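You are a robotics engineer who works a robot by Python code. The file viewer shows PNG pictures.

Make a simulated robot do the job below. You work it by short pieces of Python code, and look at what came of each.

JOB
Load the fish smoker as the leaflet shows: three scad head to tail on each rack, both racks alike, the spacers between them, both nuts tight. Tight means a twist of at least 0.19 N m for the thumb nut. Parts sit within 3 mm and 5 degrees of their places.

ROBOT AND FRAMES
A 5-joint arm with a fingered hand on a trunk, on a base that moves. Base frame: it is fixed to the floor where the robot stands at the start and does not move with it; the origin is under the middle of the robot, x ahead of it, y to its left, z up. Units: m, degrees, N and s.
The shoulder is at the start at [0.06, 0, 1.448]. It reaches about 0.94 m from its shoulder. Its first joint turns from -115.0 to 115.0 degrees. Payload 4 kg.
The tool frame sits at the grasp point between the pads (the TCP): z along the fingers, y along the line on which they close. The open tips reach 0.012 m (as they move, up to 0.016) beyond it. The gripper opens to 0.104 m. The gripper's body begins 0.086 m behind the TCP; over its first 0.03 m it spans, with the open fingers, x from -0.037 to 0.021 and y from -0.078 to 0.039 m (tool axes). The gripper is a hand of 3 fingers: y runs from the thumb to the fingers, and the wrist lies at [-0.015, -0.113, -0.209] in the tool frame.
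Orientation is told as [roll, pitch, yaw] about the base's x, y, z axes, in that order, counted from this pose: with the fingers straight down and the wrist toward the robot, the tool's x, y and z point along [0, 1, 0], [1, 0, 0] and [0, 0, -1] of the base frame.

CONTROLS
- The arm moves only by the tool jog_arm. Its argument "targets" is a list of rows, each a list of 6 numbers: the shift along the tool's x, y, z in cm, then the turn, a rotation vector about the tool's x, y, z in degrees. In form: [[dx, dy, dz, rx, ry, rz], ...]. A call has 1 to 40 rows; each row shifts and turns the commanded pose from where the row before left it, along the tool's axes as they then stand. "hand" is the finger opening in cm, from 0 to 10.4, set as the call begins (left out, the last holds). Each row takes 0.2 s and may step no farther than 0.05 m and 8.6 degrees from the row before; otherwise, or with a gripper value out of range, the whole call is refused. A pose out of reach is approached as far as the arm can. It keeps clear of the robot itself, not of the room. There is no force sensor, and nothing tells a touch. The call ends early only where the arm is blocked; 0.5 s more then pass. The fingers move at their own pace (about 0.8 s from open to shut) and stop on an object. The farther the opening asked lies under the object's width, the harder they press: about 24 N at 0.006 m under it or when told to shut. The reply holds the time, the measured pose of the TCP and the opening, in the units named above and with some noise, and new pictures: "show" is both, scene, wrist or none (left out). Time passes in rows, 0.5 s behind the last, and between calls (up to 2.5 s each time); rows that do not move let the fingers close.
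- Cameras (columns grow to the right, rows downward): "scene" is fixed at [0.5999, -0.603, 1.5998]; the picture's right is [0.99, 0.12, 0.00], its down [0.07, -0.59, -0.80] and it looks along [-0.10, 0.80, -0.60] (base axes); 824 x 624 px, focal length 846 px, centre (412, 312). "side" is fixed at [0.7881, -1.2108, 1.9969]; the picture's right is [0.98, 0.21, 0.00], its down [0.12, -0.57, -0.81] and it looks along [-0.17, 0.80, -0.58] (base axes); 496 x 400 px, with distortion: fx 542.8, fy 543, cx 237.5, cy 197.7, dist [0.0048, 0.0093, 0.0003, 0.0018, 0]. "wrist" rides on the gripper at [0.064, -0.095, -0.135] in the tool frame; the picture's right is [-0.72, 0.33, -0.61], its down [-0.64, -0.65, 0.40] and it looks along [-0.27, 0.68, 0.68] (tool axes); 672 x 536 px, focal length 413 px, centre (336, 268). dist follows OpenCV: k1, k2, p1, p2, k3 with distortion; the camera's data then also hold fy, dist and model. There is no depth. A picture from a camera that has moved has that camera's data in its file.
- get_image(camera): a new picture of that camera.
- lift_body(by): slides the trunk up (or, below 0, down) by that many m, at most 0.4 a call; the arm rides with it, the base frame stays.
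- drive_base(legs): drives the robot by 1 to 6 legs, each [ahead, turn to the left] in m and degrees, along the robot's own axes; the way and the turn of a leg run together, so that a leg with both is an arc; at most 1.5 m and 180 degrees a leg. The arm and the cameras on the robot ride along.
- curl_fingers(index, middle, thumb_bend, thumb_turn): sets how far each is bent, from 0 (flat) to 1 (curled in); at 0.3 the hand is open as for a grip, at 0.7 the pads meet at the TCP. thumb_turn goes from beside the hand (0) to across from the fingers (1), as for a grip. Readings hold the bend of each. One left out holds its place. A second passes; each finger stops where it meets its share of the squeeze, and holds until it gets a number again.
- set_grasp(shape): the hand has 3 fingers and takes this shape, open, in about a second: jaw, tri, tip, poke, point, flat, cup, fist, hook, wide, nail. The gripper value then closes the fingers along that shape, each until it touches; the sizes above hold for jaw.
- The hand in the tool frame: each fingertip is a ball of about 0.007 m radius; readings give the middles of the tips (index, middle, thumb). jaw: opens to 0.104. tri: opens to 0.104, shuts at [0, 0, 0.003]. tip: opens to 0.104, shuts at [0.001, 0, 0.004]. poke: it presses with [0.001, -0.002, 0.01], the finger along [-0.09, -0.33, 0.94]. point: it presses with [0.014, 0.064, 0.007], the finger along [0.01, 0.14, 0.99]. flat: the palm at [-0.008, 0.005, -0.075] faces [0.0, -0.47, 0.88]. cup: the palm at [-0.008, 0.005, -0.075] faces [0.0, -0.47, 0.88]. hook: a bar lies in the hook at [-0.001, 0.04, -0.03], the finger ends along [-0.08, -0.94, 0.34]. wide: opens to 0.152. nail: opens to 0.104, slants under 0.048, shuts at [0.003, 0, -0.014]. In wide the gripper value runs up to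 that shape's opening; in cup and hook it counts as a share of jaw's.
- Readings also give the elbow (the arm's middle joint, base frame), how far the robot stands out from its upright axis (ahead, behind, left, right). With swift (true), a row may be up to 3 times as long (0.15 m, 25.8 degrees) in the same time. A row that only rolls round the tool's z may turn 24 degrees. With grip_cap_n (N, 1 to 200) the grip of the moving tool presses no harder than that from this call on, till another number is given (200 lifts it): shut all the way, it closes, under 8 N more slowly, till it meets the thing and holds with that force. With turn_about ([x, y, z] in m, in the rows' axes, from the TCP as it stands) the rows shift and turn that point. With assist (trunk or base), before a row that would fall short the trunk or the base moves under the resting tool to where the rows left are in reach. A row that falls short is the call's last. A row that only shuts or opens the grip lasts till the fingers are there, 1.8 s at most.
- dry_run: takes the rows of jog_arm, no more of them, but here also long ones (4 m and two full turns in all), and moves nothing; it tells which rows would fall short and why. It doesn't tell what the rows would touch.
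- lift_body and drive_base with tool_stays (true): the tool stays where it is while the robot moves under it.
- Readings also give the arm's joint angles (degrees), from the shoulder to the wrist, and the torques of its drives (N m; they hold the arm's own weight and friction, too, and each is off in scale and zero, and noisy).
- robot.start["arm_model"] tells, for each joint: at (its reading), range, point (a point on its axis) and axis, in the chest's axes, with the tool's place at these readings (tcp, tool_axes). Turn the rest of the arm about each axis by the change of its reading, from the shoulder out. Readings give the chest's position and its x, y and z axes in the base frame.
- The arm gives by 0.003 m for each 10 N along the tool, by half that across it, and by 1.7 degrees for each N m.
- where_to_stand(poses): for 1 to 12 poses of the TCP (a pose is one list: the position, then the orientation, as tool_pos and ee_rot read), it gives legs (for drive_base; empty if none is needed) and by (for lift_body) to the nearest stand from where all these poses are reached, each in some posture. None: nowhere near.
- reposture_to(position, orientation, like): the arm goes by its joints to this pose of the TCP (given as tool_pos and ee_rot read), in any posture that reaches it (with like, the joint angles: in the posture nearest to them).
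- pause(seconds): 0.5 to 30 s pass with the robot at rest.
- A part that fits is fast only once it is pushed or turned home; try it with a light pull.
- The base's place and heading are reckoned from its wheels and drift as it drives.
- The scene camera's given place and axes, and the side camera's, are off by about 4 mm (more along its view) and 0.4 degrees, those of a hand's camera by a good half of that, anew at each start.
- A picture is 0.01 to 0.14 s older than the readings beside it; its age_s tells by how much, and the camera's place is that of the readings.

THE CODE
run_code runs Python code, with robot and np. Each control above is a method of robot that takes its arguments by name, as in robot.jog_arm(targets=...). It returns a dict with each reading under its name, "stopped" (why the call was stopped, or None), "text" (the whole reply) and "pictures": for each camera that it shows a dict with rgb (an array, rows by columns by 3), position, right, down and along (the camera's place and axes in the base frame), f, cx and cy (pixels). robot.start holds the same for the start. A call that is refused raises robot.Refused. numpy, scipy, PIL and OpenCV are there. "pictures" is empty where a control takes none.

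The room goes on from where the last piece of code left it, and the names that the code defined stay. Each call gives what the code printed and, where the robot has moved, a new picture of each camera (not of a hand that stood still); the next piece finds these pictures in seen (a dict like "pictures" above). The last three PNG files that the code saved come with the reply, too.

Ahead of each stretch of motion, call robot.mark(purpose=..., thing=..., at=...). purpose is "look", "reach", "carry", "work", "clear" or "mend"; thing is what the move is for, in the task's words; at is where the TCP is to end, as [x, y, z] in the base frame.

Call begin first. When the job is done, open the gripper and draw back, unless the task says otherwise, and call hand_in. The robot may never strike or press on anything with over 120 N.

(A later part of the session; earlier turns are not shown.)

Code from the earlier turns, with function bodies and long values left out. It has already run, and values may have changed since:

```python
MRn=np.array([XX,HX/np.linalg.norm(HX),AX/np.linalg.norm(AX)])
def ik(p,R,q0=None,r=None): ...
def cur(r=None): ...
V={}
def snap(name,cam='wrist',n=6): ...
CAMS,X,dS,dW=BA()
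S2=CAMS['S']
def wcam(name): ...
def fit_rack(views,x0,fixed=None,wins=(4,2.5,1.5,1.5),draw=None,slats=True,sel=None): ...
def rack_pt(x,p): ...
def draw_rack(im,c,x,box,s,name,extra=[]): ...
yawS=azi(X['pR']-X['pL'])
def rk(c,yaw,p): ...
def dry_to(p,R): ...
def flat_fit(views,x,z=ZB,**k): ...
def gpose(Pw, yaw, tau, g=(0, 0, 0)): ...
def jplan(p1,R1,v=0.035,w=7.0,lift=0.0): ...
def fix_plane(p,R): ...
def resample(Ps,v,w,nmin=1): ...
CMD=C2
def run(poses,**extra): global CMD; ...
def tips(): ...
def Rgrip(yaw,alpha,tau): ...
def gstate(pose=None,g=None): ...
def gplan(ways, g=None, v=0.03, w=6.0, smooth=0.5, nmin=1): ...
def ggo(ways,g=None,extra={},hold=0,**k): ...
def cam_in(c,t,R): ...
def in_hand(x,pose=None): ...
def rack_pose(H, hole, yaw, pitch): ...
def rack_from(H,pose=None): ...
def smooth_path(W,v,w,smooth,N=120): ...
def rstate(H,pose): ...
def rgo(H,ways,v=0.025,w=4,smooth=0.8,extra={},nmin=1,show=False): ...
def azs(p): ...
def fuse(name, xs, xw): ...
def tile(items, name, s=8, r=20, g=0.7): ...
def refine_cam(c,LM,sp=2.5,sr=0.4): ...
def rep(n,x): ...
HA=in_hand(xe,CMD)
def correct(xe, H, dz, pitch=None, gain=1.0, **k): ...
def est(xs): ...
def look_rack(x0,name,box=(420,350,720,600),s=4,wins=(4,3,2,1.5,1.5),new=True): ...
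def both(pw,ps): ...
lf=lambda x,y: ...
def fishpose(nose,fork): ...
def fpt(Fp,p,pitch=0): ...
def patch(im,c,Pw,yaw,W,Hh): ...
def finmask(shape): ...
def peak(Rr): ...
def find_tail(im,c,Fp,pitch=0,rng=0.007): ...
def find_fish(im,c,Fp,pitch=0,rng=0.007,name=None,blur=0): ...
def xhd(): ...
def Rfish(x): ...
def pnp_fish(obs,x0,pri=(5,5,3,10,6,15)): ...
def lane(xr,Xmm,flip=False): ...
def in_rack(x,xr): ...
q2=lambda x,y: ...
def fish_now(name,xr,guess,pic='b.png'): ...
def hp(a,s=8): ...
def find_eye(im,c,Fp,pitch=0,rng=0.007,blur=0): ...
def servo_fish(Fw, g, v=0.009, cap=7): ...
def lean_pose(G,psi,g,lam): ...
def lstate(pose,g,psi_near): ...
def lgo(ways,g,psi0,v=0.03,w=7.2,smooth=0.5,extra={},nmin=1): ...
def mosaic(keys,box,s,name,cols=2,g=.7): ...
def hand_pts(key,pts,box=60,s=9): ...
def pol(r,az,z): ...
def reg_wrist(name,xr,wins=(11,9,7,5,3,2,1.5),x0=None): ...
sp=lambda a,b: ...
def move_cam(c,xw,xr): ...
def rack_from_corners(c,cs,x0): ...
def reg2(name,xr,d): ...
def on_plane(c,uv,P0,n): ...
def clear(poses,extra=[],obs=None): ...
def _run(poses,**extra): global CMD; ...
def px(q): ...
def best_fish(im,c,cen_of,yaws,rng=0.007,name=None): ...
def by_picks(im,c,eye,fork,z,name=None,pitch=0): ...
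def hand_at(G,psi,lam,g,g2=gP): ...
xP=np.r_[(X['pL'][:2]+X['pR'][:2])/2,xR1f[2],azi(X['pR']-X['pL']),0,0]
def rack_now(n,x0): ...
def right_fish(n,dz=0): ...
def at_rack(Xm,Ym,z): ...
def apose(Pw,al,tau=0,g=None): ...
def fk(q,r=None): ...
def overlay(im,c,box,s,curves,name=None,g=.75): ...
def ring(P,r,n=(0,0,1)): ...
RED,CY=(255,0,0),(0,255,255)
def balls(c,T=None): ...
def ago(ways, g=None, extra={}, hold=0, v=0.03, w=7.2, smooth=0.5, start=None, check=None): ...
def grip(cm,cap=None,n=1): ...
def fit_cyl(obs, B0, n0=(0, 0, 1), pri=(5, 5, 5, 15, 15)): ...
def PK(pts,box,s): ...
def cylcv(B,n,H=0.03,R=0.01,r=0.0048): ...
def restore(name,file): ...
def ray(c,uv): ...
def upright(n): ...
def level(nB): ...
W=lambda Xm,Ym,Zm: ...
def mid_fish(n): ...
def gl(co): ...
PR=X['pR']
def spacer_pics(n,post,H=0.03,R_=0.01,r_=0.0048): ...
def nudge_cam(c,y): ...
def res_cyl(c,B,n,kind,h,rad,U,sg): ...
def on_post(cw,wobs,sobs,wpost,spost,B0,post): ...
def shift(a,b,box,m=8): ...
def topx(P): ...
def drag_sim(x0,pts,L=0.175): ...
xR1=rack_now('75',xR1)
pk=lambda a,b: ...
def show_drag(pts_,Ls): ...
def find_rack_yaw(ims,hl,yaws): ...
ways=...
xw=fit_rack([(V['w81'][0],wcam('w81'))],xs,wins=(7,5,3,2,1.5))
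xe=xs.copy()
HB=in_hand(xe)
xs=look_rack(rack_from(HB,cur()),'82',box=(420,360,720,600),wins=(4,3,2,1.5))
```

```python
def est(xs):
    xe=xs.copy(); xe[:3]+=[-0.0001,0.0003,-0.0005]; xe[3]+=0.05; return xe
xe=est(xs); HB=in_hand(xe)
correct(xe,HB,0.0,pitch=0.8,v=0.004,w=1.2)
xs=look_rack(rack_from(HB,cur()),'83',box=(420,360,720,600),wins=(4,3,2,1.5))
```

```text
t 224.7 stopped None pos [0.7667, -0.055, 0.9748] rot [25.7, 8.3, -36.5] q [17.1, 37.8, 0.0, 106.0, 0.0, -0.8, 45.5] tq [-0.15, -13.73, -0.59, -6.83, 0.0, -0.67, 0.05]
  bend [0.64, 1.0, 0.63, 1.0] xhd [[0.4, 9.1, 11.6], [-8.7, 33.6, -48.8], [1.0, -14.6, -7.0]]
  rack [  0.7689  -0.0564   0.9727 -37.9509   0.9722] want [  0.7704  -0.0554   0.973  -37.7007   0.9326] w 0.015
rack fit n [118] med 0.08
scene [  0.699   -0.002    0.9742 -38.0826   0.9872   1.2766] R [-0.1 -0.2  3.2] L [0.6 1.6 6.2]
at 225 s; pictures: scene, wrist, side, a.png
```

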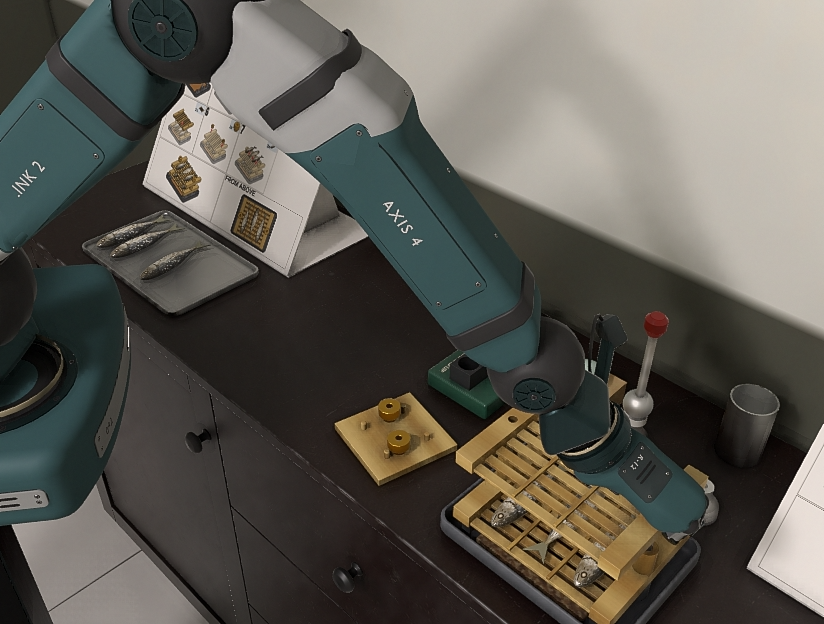

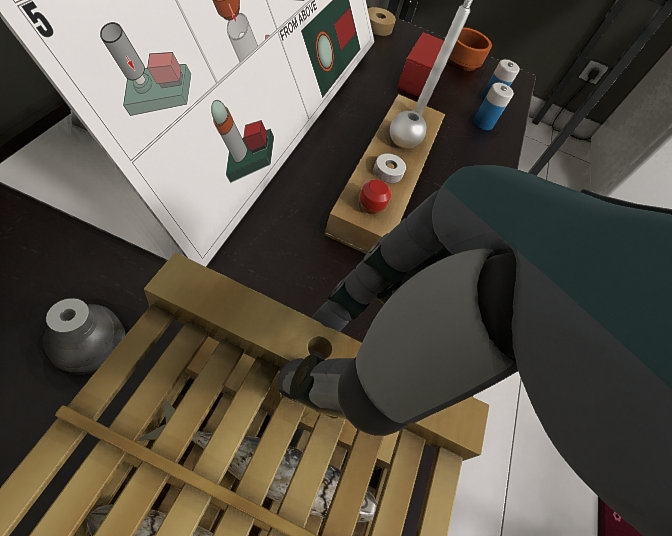

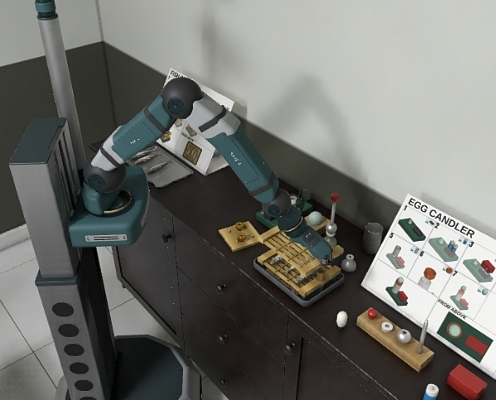

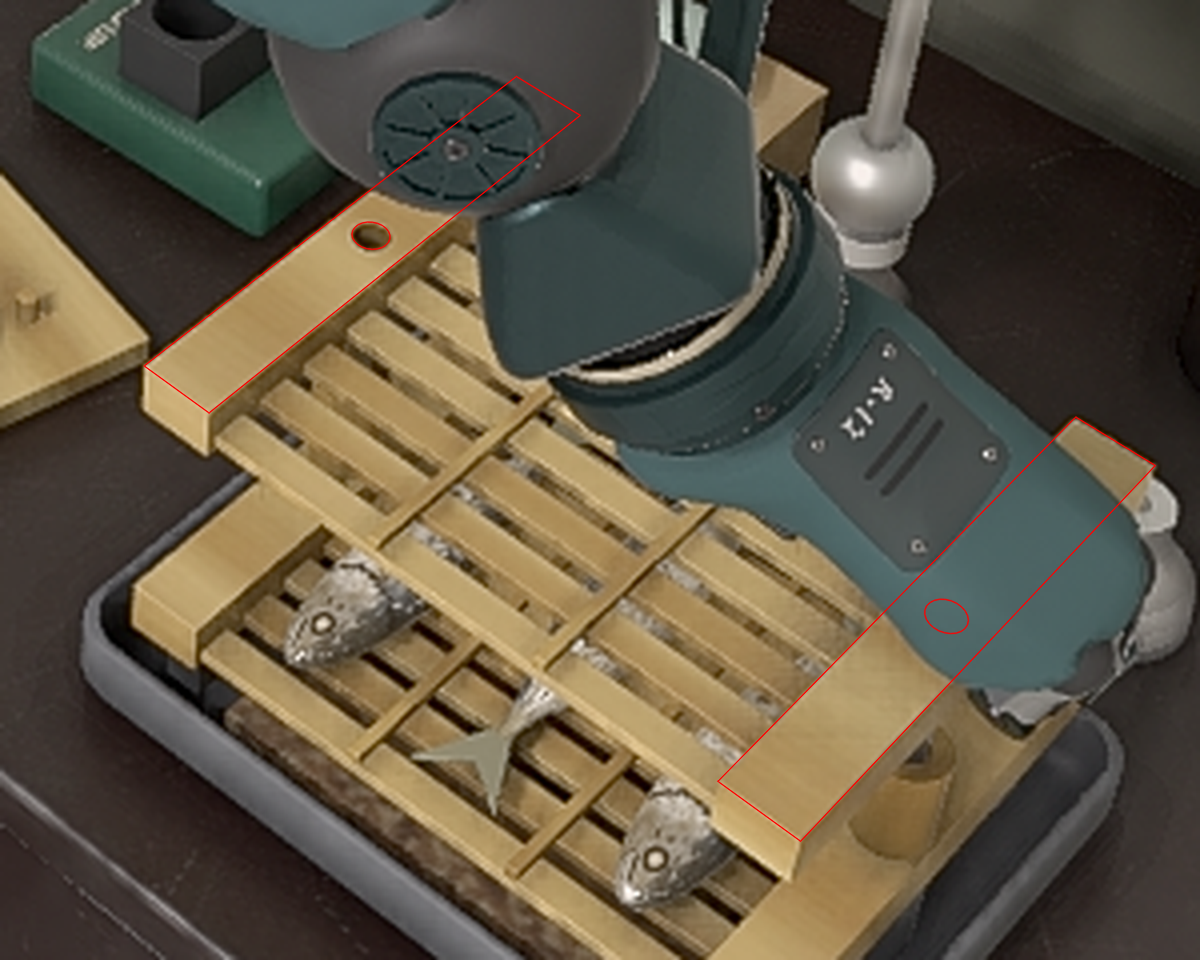

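```python
xe=est(xs); HB=in_hand(xe); s=rstate(HB,CMD); t=s.copy(); t[3]-=xe[3]-yawS; t[4]-=0.2
a=t.copy(); a[2]-=0.002; b=t.copy(); b[2]-=0.011
rgo(HB,[a,b],v=0.003,w=0.6,smooth=0.2)
xs=look_rack(rack_from(HB,cur()),'84',box=(420,360,720,600),wins=(4,3,2,1.5))
```

```text
t 226.0 stopped None pos [0.7674, -0.0528, 0.9625] rot [25.1, 8.4, -36.0] q [16.9, 39.3, 0.0, 105.5, 0.0, -1.3, 44.8] tq [-0.15, -13.51, -0.36, -7.27, 0.09, -0.65, 0.0]
  bend [0.64, 1.0, 0.63, 1.0] xhd [[0.4, 9.1, 11.6], [-8.7, 33.6, -48.8], [1.0, -14.6, -7.0]]
  rack [  0.7685  -0.0534   0.9599 -37.4562   1.0717] want [  0.7694  -0.0546   0.9615 -37.2607   0.7473] w 0.0145
rack fit n [123] med 0.07
scene [  0.6971  -0.0034   0.9651 -36.2369   2.6244   2.9598] R [-0.4  1.3 -8.4] L [-3.1 -1.5 -0.4]
at 226 s; pictures: scene, wrist, side, a.png
```

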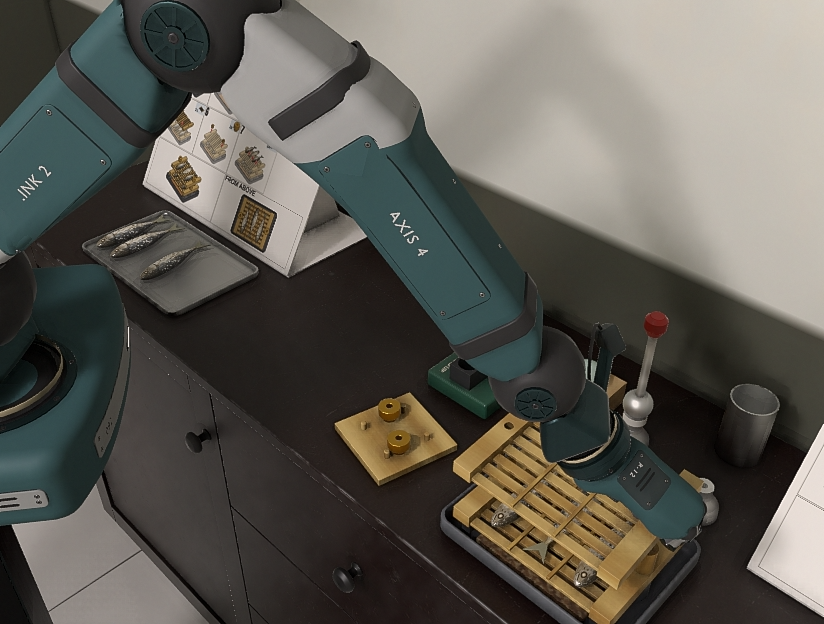

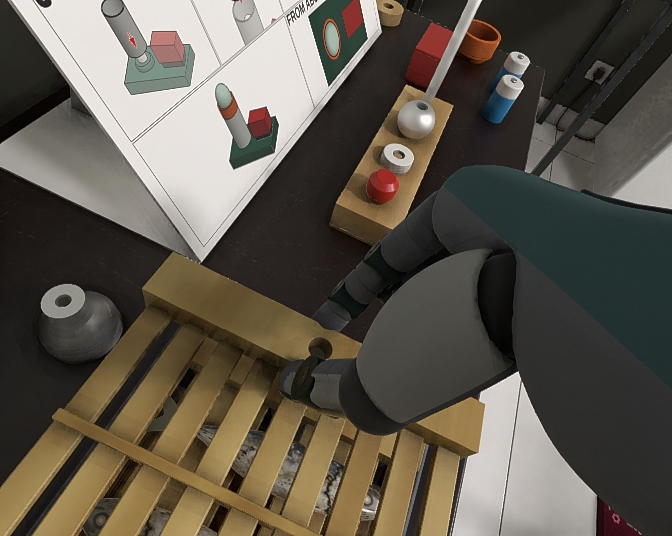

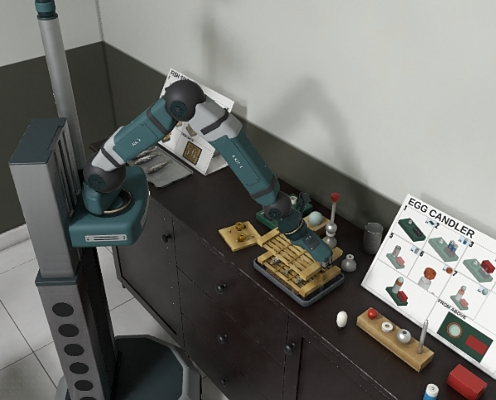

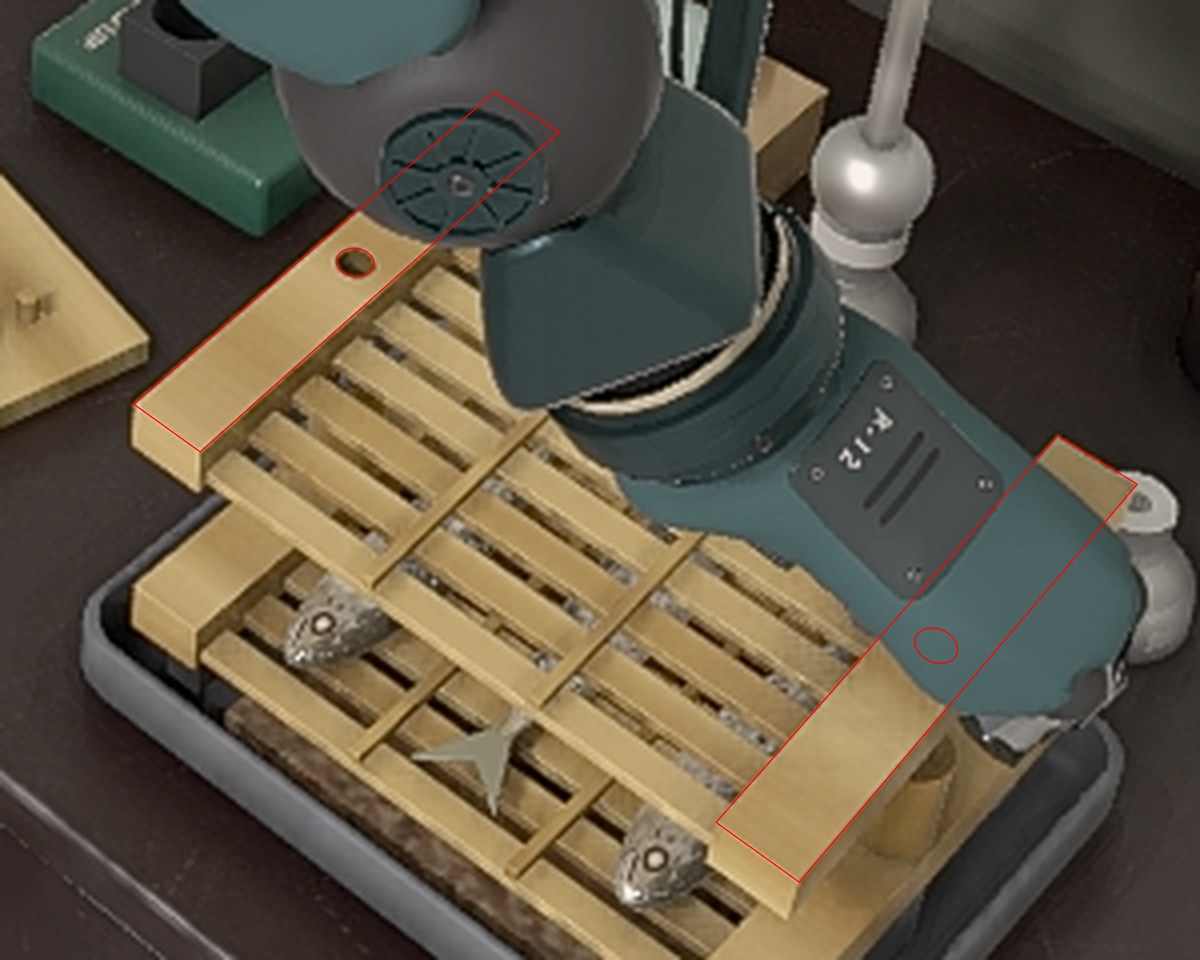

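```python
s=rstate(HB,CMD); t=s.copy(); t[:2]+=[0.0008,-0.0011]; a=t.copy(); a[3]-=0.5; t[3]-=1.9
rgo(HB,[a,t],v=0.001,w=0.4,smooth=0.2)
xs=look_rack(xs,'85',box=(420,360,720,600),wins=(5,4,3,2,1.5))
```

```text
t 227.6 stopped None pos [0.7681, -0.0557, 0.9639] rot [26.8, 8.0, -37.7] q [17.2, 39.2, 0.0, 106.4, 0.0, -3.4, 46.9] tq [0.65, -14.21, -0.48, -7.05, 0.04, -0.93, 0.0]
  bend [0.64, 1.0, 0.63, 1.0] xhd [[0.4, 9.1, 11.6], [-8.7, 33.6, -48.8], [-0.7, -15.4, -8.5]]
  rack [  0.7693  -0.0563   0.9613 -39.3722   0.7178] want [  0.7702  -0.0557   0.9615 -39.1607   0.7473] w 0.0145
rack fit n [117] med 0.07
scene [  0.6989  -0.0039   0.9629 -37.6571   0.0785   2.9172] R [ 0.7 -1.4 -6.6] L [ 0.5 -0.7 -6.4]
at 228 s; pictures: scene, wrist, side, a.png
```

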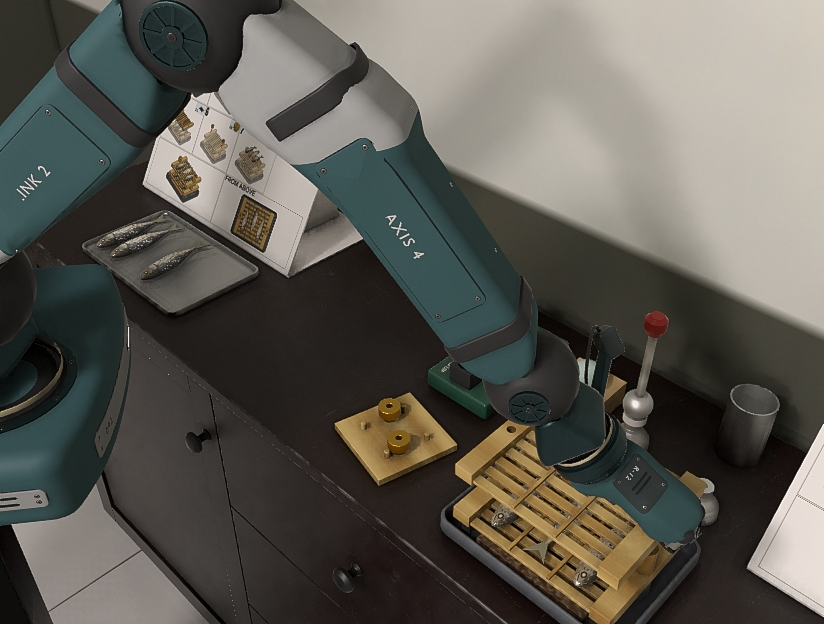

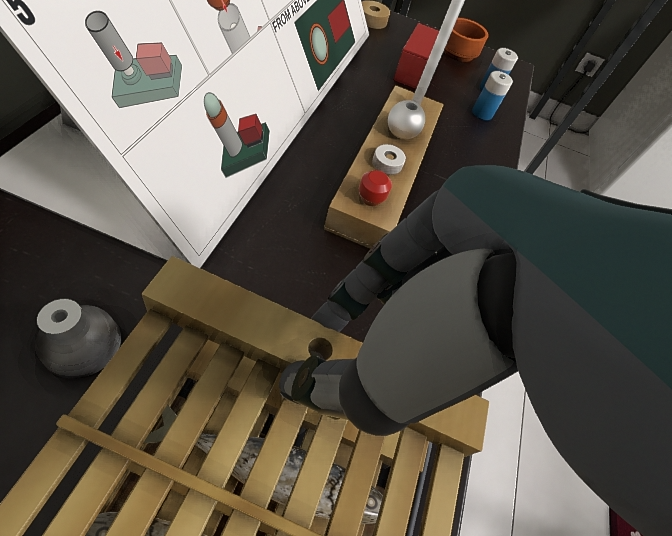

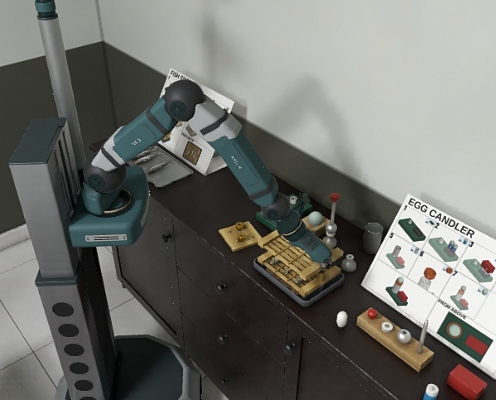

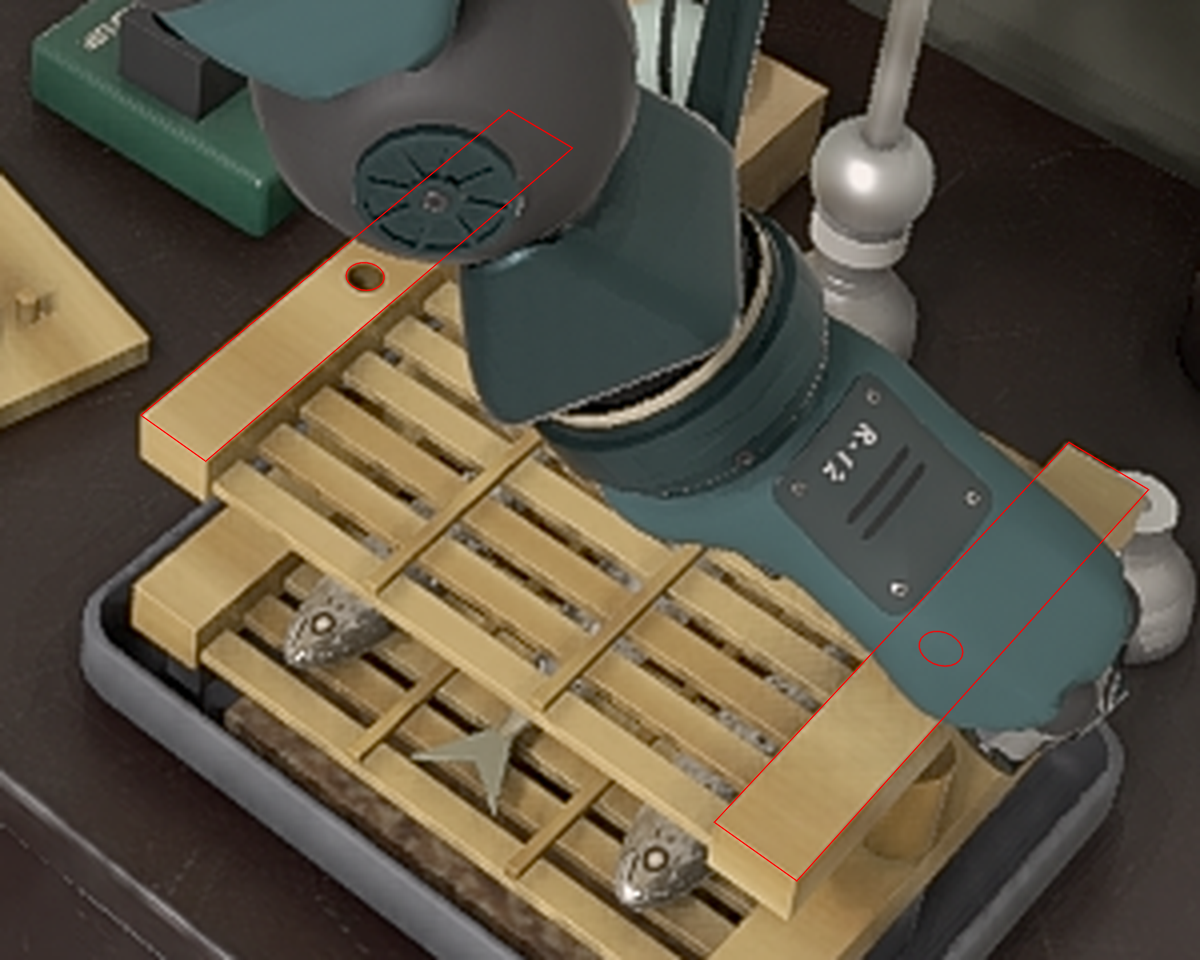

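```python
s=rstate(HB,CMD); t=s.copy(); t[:2]+=[-0.0004,0.0008]; t[3]+=1.4; a=t.copy(); a[2]-=0.006; t[2]-=0.0222
rgo(HB,[a,t],v=0.005,w=0.8,smooth=0.2)
xq=xs.copy(); xq[2]-=0.022; xq[5]=1.5
xs=look_rack(xq,'86',box=(420,380,720,620),wins=(5,4,3,2,1.5))
```

```text
t 229.1 stopped None pos [0.7672, -0.0557, 0.9425] rot [25.9, 8.1, -36.4] q [17.1, 42.2, 0.0, 105.4, 0.0, -4.8, 45.4] tq [1.51, -12.75, -0.74, -5.9, 0.05, -0.43, -0.08]
  bend [0.64, 1.0, 0.63, 1.0] xhd [[0.4, 9.1, 11.6], [-8.7, 33.6, -48.8], [1.0, -16.2, -8.9]]
  rack [  0.7684  -0.0563   0.9399 -37.958    0.7926] want [  0.7698  -0.0549   0.9393 -37.7607   0.7473] w 0.0146
rack fit n [122] med 0.09
scene [  0.6994  -0.0023   0.9398 -37.6008   0.1352   0.4816] R [  0.8  -0.2 -29.9] L [  0.5   0.4 -29.5]
at 229 s; pictures: scene, wrist, side, a.png
```

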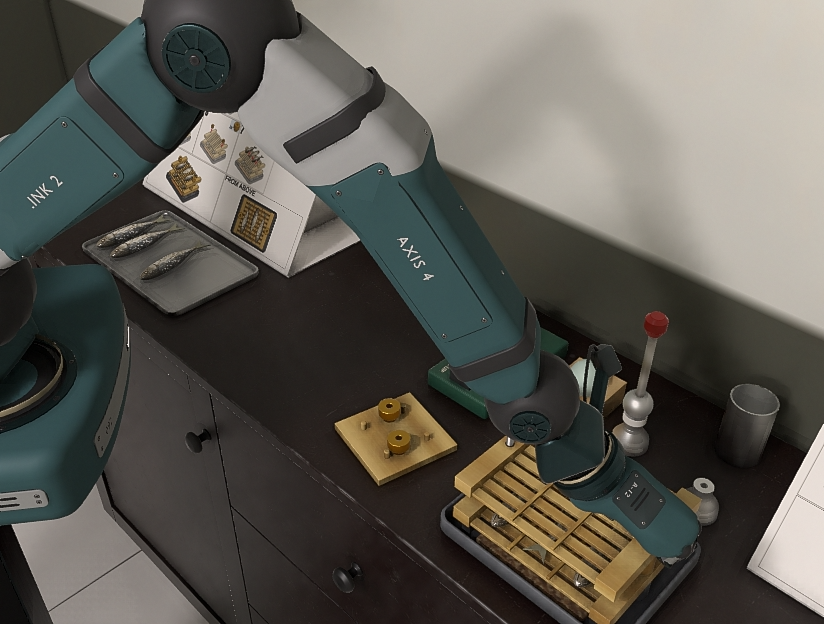

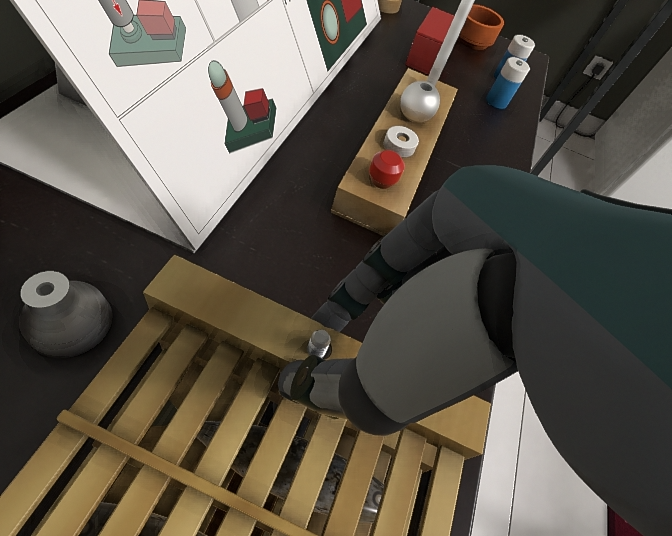

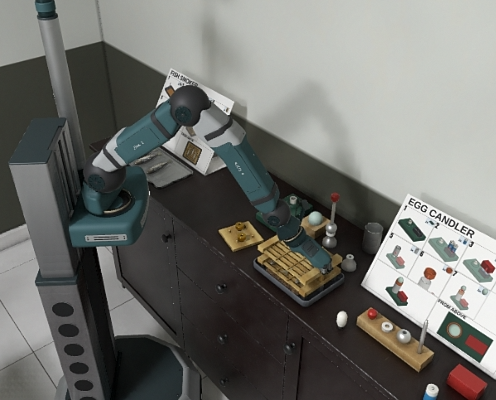

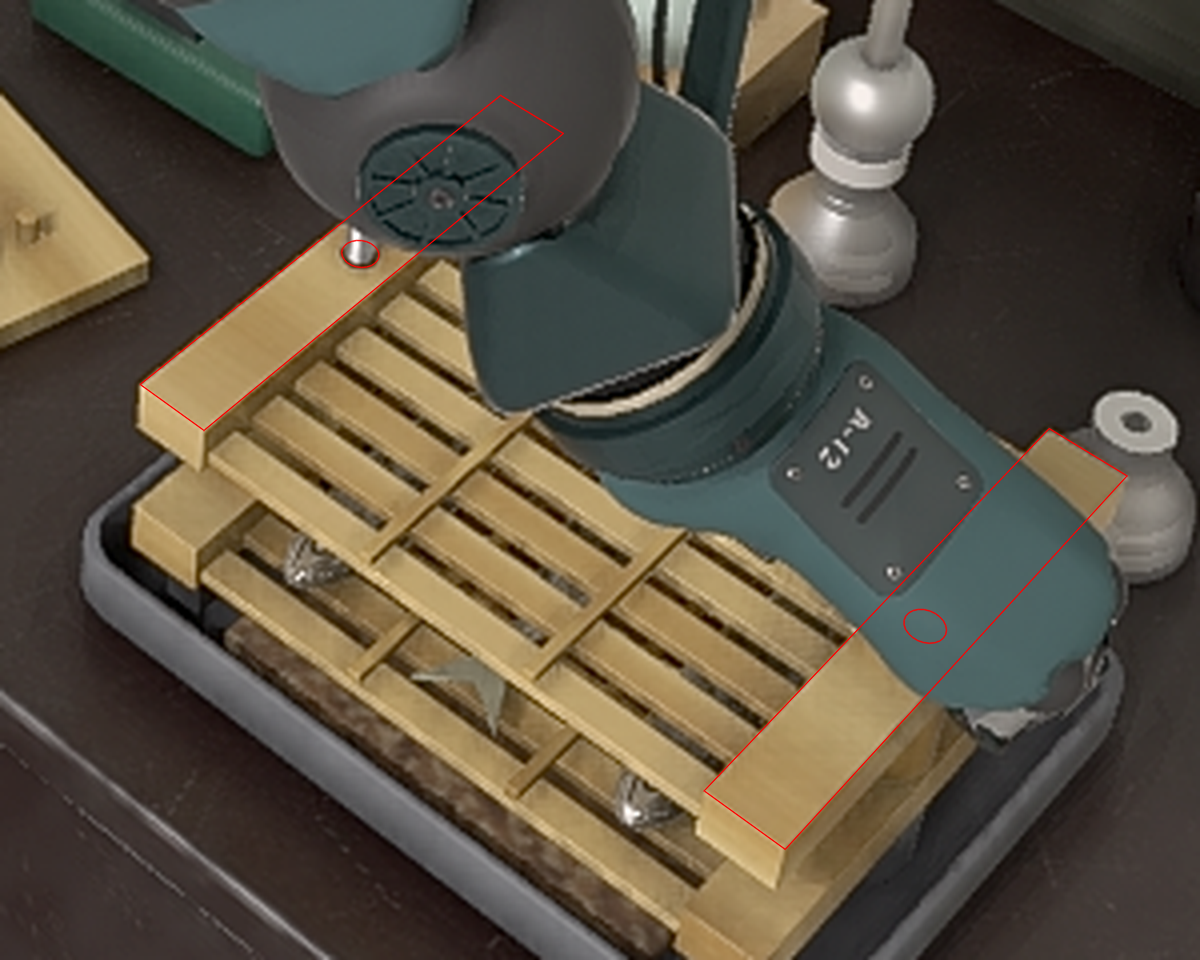

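```python
robot.mark(purpose='clear',thing='second rack',at=[0.76,-0.055,0.985])
grip(0,3); grip(3.7,200)
s=gstate(CMD); A0=[s[5],s[4]]
PN=X['n2'].copy(); PN[2]=0.8745; ALn,TAn=15,1
robot.mark(purpose='reach',thing='first nut',at=[float(v) for v in apose(PN,ALn,TAn)[0]])
ways=[[s[0],s[1],s[2]+0.02,*A0],[s[0]-0.003,s[1],0.975,*A0],[0.66,-0.005,0.99,20,6],[0.55,0.07,0.945,ALn,3],[PN[0]+0.004,PN[1]-0.001,0.905,ALn,TAn],[PN[0],PN[1],0.892,ALn,TAn]]
ps=ago(ways,check=[],v=0.028,smooth=0.35); print(max(ik(*q)[0][3] for q in ps[-5:]),clear(ps[4:]))
ago(ways,v=0.028,smooth=0.35)
im,c=snap('w87'); ims,_=snap('s87','scene',8)
cv=[(ring(X['n2'],r),RED) for r in (0.0135,0.004)]
cw=wcam('w87'); overlay(im,cw,(200,250,390,450),5,cv+balls(cw),'a.png'); overlay(ims,S2,(355,395,455,480),10,cv+balls(S2),'b.png')
xU=fit_rack([(ims,S2)],np.r_[xP[:2],0.9397,xP[3],0,0],wins=(3,2,1.5)); rep('upper',xU); draw_rack(ims,S2,xU,(420,380,720,620),4,'c.png')
```

```text
t 229.9 stopped None pos [0.767, -0.0561, 0.9424] rot [25.8, 8.1, -36.6] q [17.1, 42.2, 0.0, 105.4, 0.0, -4.7, 45.4] tq [0.26, -12.37, -0.41, -5.31, 0.05, -0.13, -0.04]
  bend [0.64, 1.0, 0.63, 1.0] xhd [[1.8, 8.6, 12.2], [-8.7, 33.6, -48.8], [1.3, -15.9, -8.2]]
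  width 0.0162 [[1.8, 14.2, 4.6], [-8.7, -2.6, -59.2], [1.3, -17.6, 3.0]]
t 231.2 stopped None pos [0.7692, -0.0543, 0.9407] rot [25.7, 8.3, -36.4] q [17.1, 42.2, 0.0, 105.3, 0.0, -4.7, 45.4] tq [0.06, -14.07, -0.8, -6.76, 0.09, -0.74, -0.01]
  bend [0.55, 0.94, 0.54, 1.0] xhd [[0.2, 18.8, 19.1], [-9.7, 25.1, -41.2], [0.2, -22.6, -13.1]]
  width 0.0391 [[0.2, 26.5, 4.0], [-9.7, -4.7, -48.0], [0.2, -25.9, 3.1]]
14 {'leaf': (np.float64(378.1), 13), 'rod': (np.float64(177.6), 8), 'posts': (np.float64(6.1), 0)}
145.59421133742484 {'leaf': (np.float64(378.1), 9), 'rod': (np.float64(177.6), 4), 'posts': (np.float64(25.3), 4)}
t 234.5 stopped None pos [0.5002, 0.1042, 0.8944] rot [15.0, 1.1, 3.9] q [-7.9, 34.2, 0.0, 145.8, 0.0, -38.6, 24.8] tq [0.11, -10.1, -0.45, -1.79, 0.04, -0.65, -0.06]
  bend [0.55, 0.93, 0.54, 1.0] xhd [[1.3, 18.8, 18.9], [-8.8, 24.9, -39.8], [0.2, -22.6, -13.1]]
  gstate [ 0.4993  0.1048  0.8909  3.9     1.1    15.    ] want [ 0.5016  0.1049  0.892   4.1344  1.     15.    ] w 0.0391
rack fit n [244] med 0.06
upper [  0.6991  -0.0028   0.9405 -37.6092  -0.1245   0.1769] R [  0.6  -0.8 -28.8] L [  0.3  -0.2 -29.2]
at 234 s; pictures: scene, wrist, side, a.png, b.png, c.png
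```

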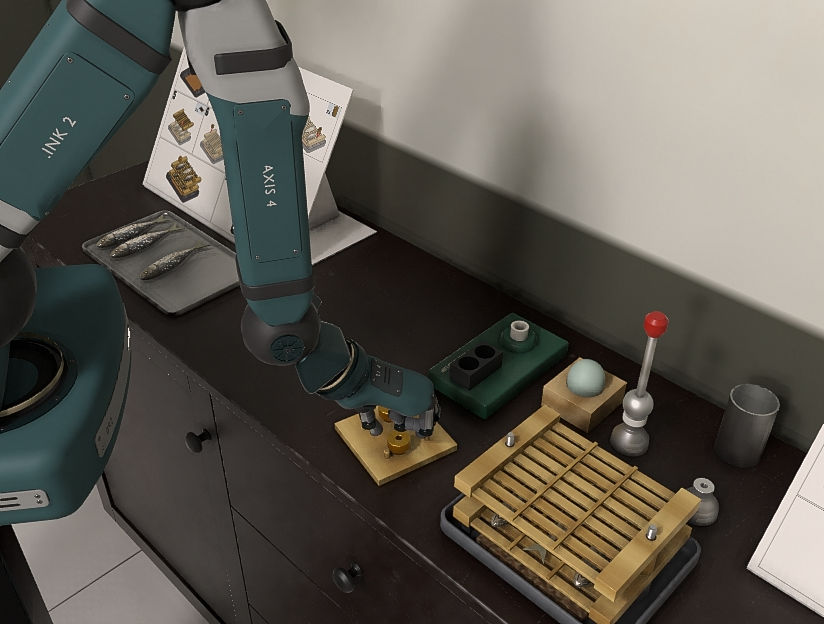

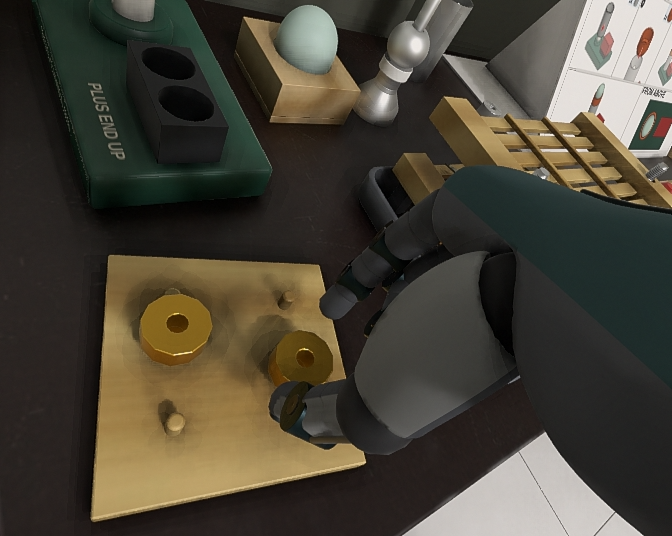

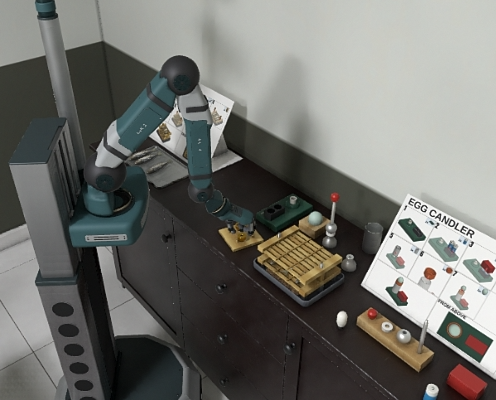

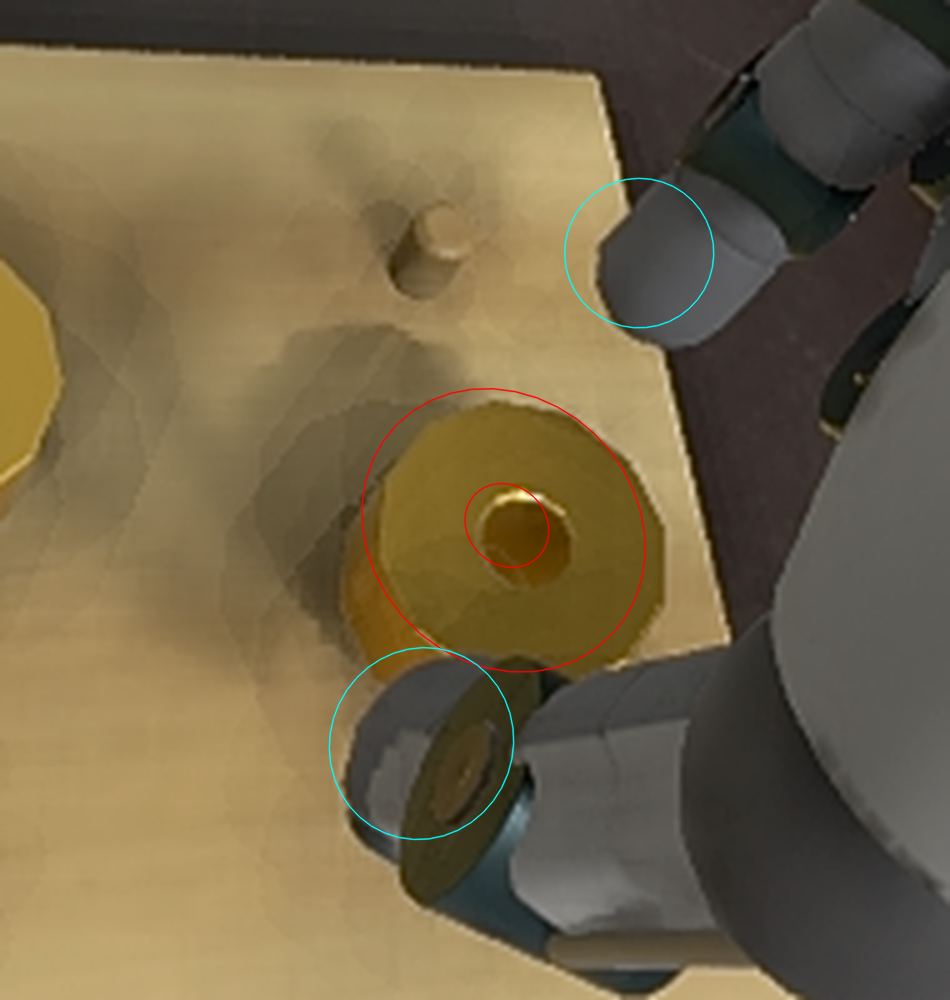

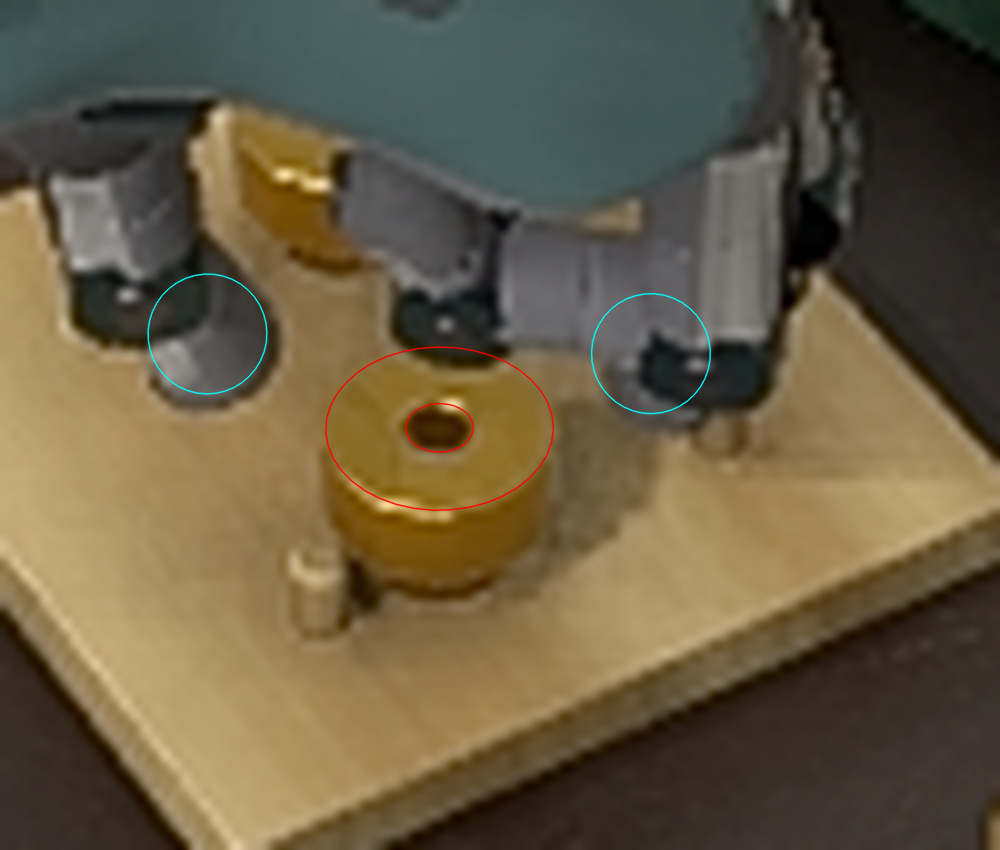

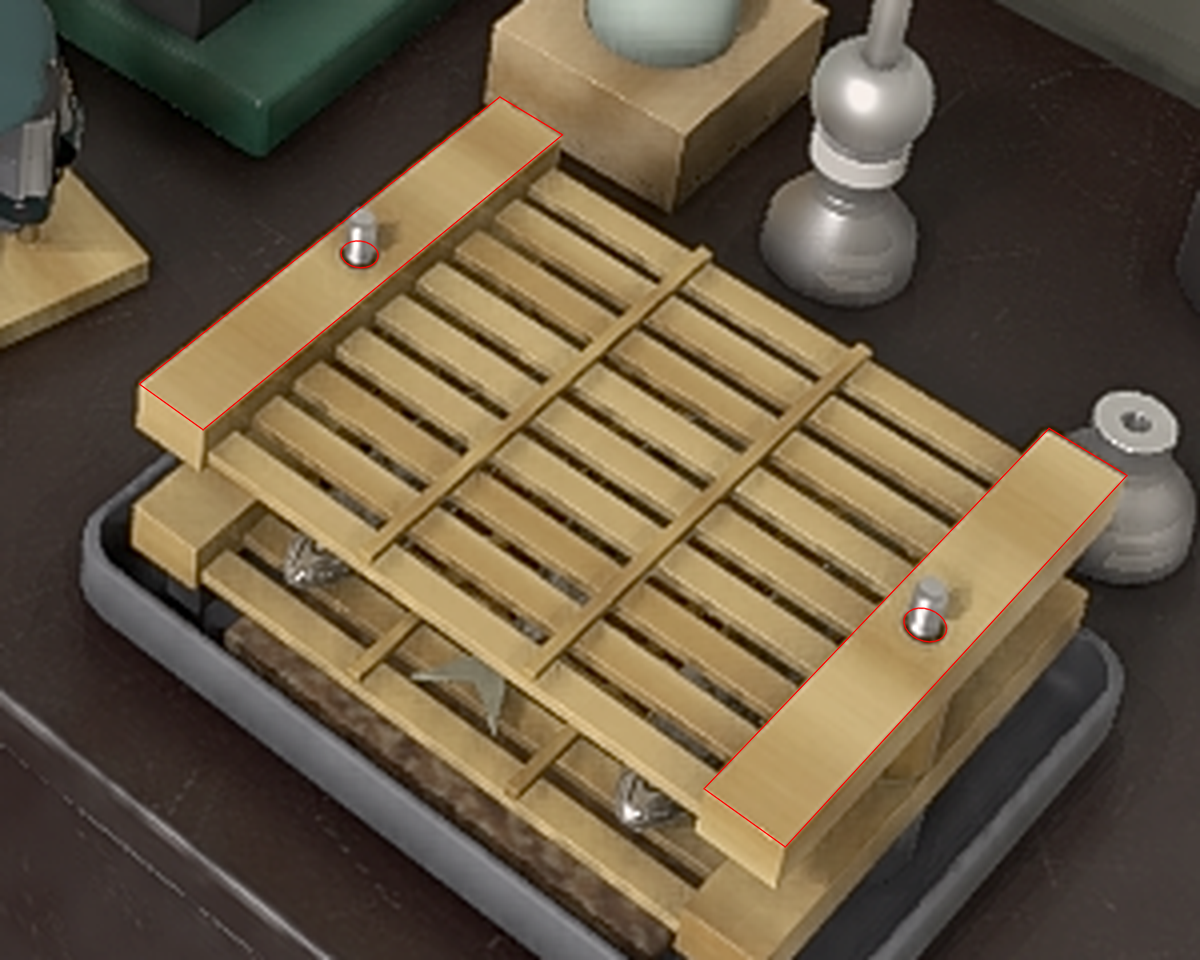

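```python
xU=fit_rack([(ims,S2)],np.r_[xP[:2],0.9400,xP[3],0,0],fixed=np.array([0,0,1,0,1,1],bool))
ago([[PN[0]+0.0005,PN[1],PN[2],ALn,TAn]],v=0.008)
r=grip(0,8)
assert 0.018<r['width']<0.03
snap('w88'); snap('s88','scene',6)
p,R=cur(); gB=R.T@(np.r_[X['n2'][:2],0.8577]-p); nB=R.T@np.array([0,0,1.]); print(gB)
robot.mark(purpose='carry',thing='first nut onto the right post',at=[float(PR[0]),float(PR[1]),0.972])
b0=gstate(CMD,gB)[:3]; A_=[ALn,TAn]
ways=[[b0[0]+0.002,b0[1],b0[2]+0.025,*A_],[0.55,0.07,0.945,*A_],[0.63,0.005,0.985,*A_],[PR[0]-0.015,PR[1]+0.005,0.978,*A_],[PR[0],PR[1],0.9535+0.007,*A_]]
RK=np.array([rack_pt(xU,(a,b,0)) for a in np.linspace(-98.5,98.5,21) for b in np.linspace(-76,76,16)])
ps=ago(ways,g=gB,check=[],v=0.024,smooth=0.35); print(max(ik(*q)[0][3] for q in ps[:5]),clear(ps,[MRn@gB],dict(rack=RK)))
ago(ways,g=gB,v=0.024,smooth=0.35)
wb,sb=spacer_pics('89',PR,H=0.0208,R_=0.0137,r_=0.004)
```

```text
rack fit n [243] med 0.08
t 235.5 stopped None pos [0.5014, 0.1034, 0.8766] rot [15.0, 1.1, 4.0] q [-7.9, 38.2, 0.0, 144.5, 0.0, -41.3, 24.7] tq [0.24, -10.61, -0.72, -1.47, 0.08, -0.7, -0.01]
  bend [0.55, 0.93, 0.54, 1.0] xhd [[1.3, 18.8, 18.9], [-8.8, 24.9, -39.8], [0.2, -22.6, -13.1]]
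  gstate [ 0.5005  0.104   0.8731  4.      1.1    15.    ] want [ 0.5021  0.1049  0.8745  4.1     1.     15.    ] w 0.0391
t 236.6 stopped None pos [0.5011, 0.1031, 0.8766] rot [15.0, 1.1, 4.0] q [-7.9, 38.2, 0.0, 144.5, 0.0, -41.3, 24.7] tq [0.35, -9.66, -0.33, -2.11, 0.04, -0.81, 0.0]
  bend [0.61, 0.94, 0.6, 1.0] xhd [[0.9, 12.7, 14.6], [-8.6, 27.3, -41.3], [-0.1, -18.2, -10.4]]
  width 0.0259 [[0.9, 18.9, 4.0], [-8.6, -3.0, -49.4], [-0.1, -20.8, 2.7]]
[-0.0032  0.001   0.0187]
17 {'leaf': (np.float64(378.4), 0), 'rod': (np.float64(176.5), 16), 'posts': (np.float64(15.3), 16)}
145.57567746003923 {'rack': (np.float64(21.2), 16)}
t 240.5 stopped None pos [0.7643, -0.0578, 0.9793] rot [15.0, 0.9, -20.3] q [16.6, 37.0, 0.0, 105.8, 0.0, -1.4, 24.5] tq [0.78, -13.84, -0.64, -7.29, 0.09, -0.76, -0.06]
  bend [0.62, 1.0, 0.61, 1.0] xhd [[-0.4, 12.1, 12.5], [-8.3, 34.0, -49.0], [-0.1, -18.2, -10.4]]
  gstate [  0.7655  -0.0564   0.9604 -20.3      0.9     15.    ] want [  0.768   -0.0553   0.9605 -20.2345   1.      15.    ] w 0.0249
(230, 290, 370, 430) (611, 472, 691, 557) [ 0.7655 -0.0564  0.9604]
at 240 s; pictures: scene, wrist, side, a.png, b.png
```

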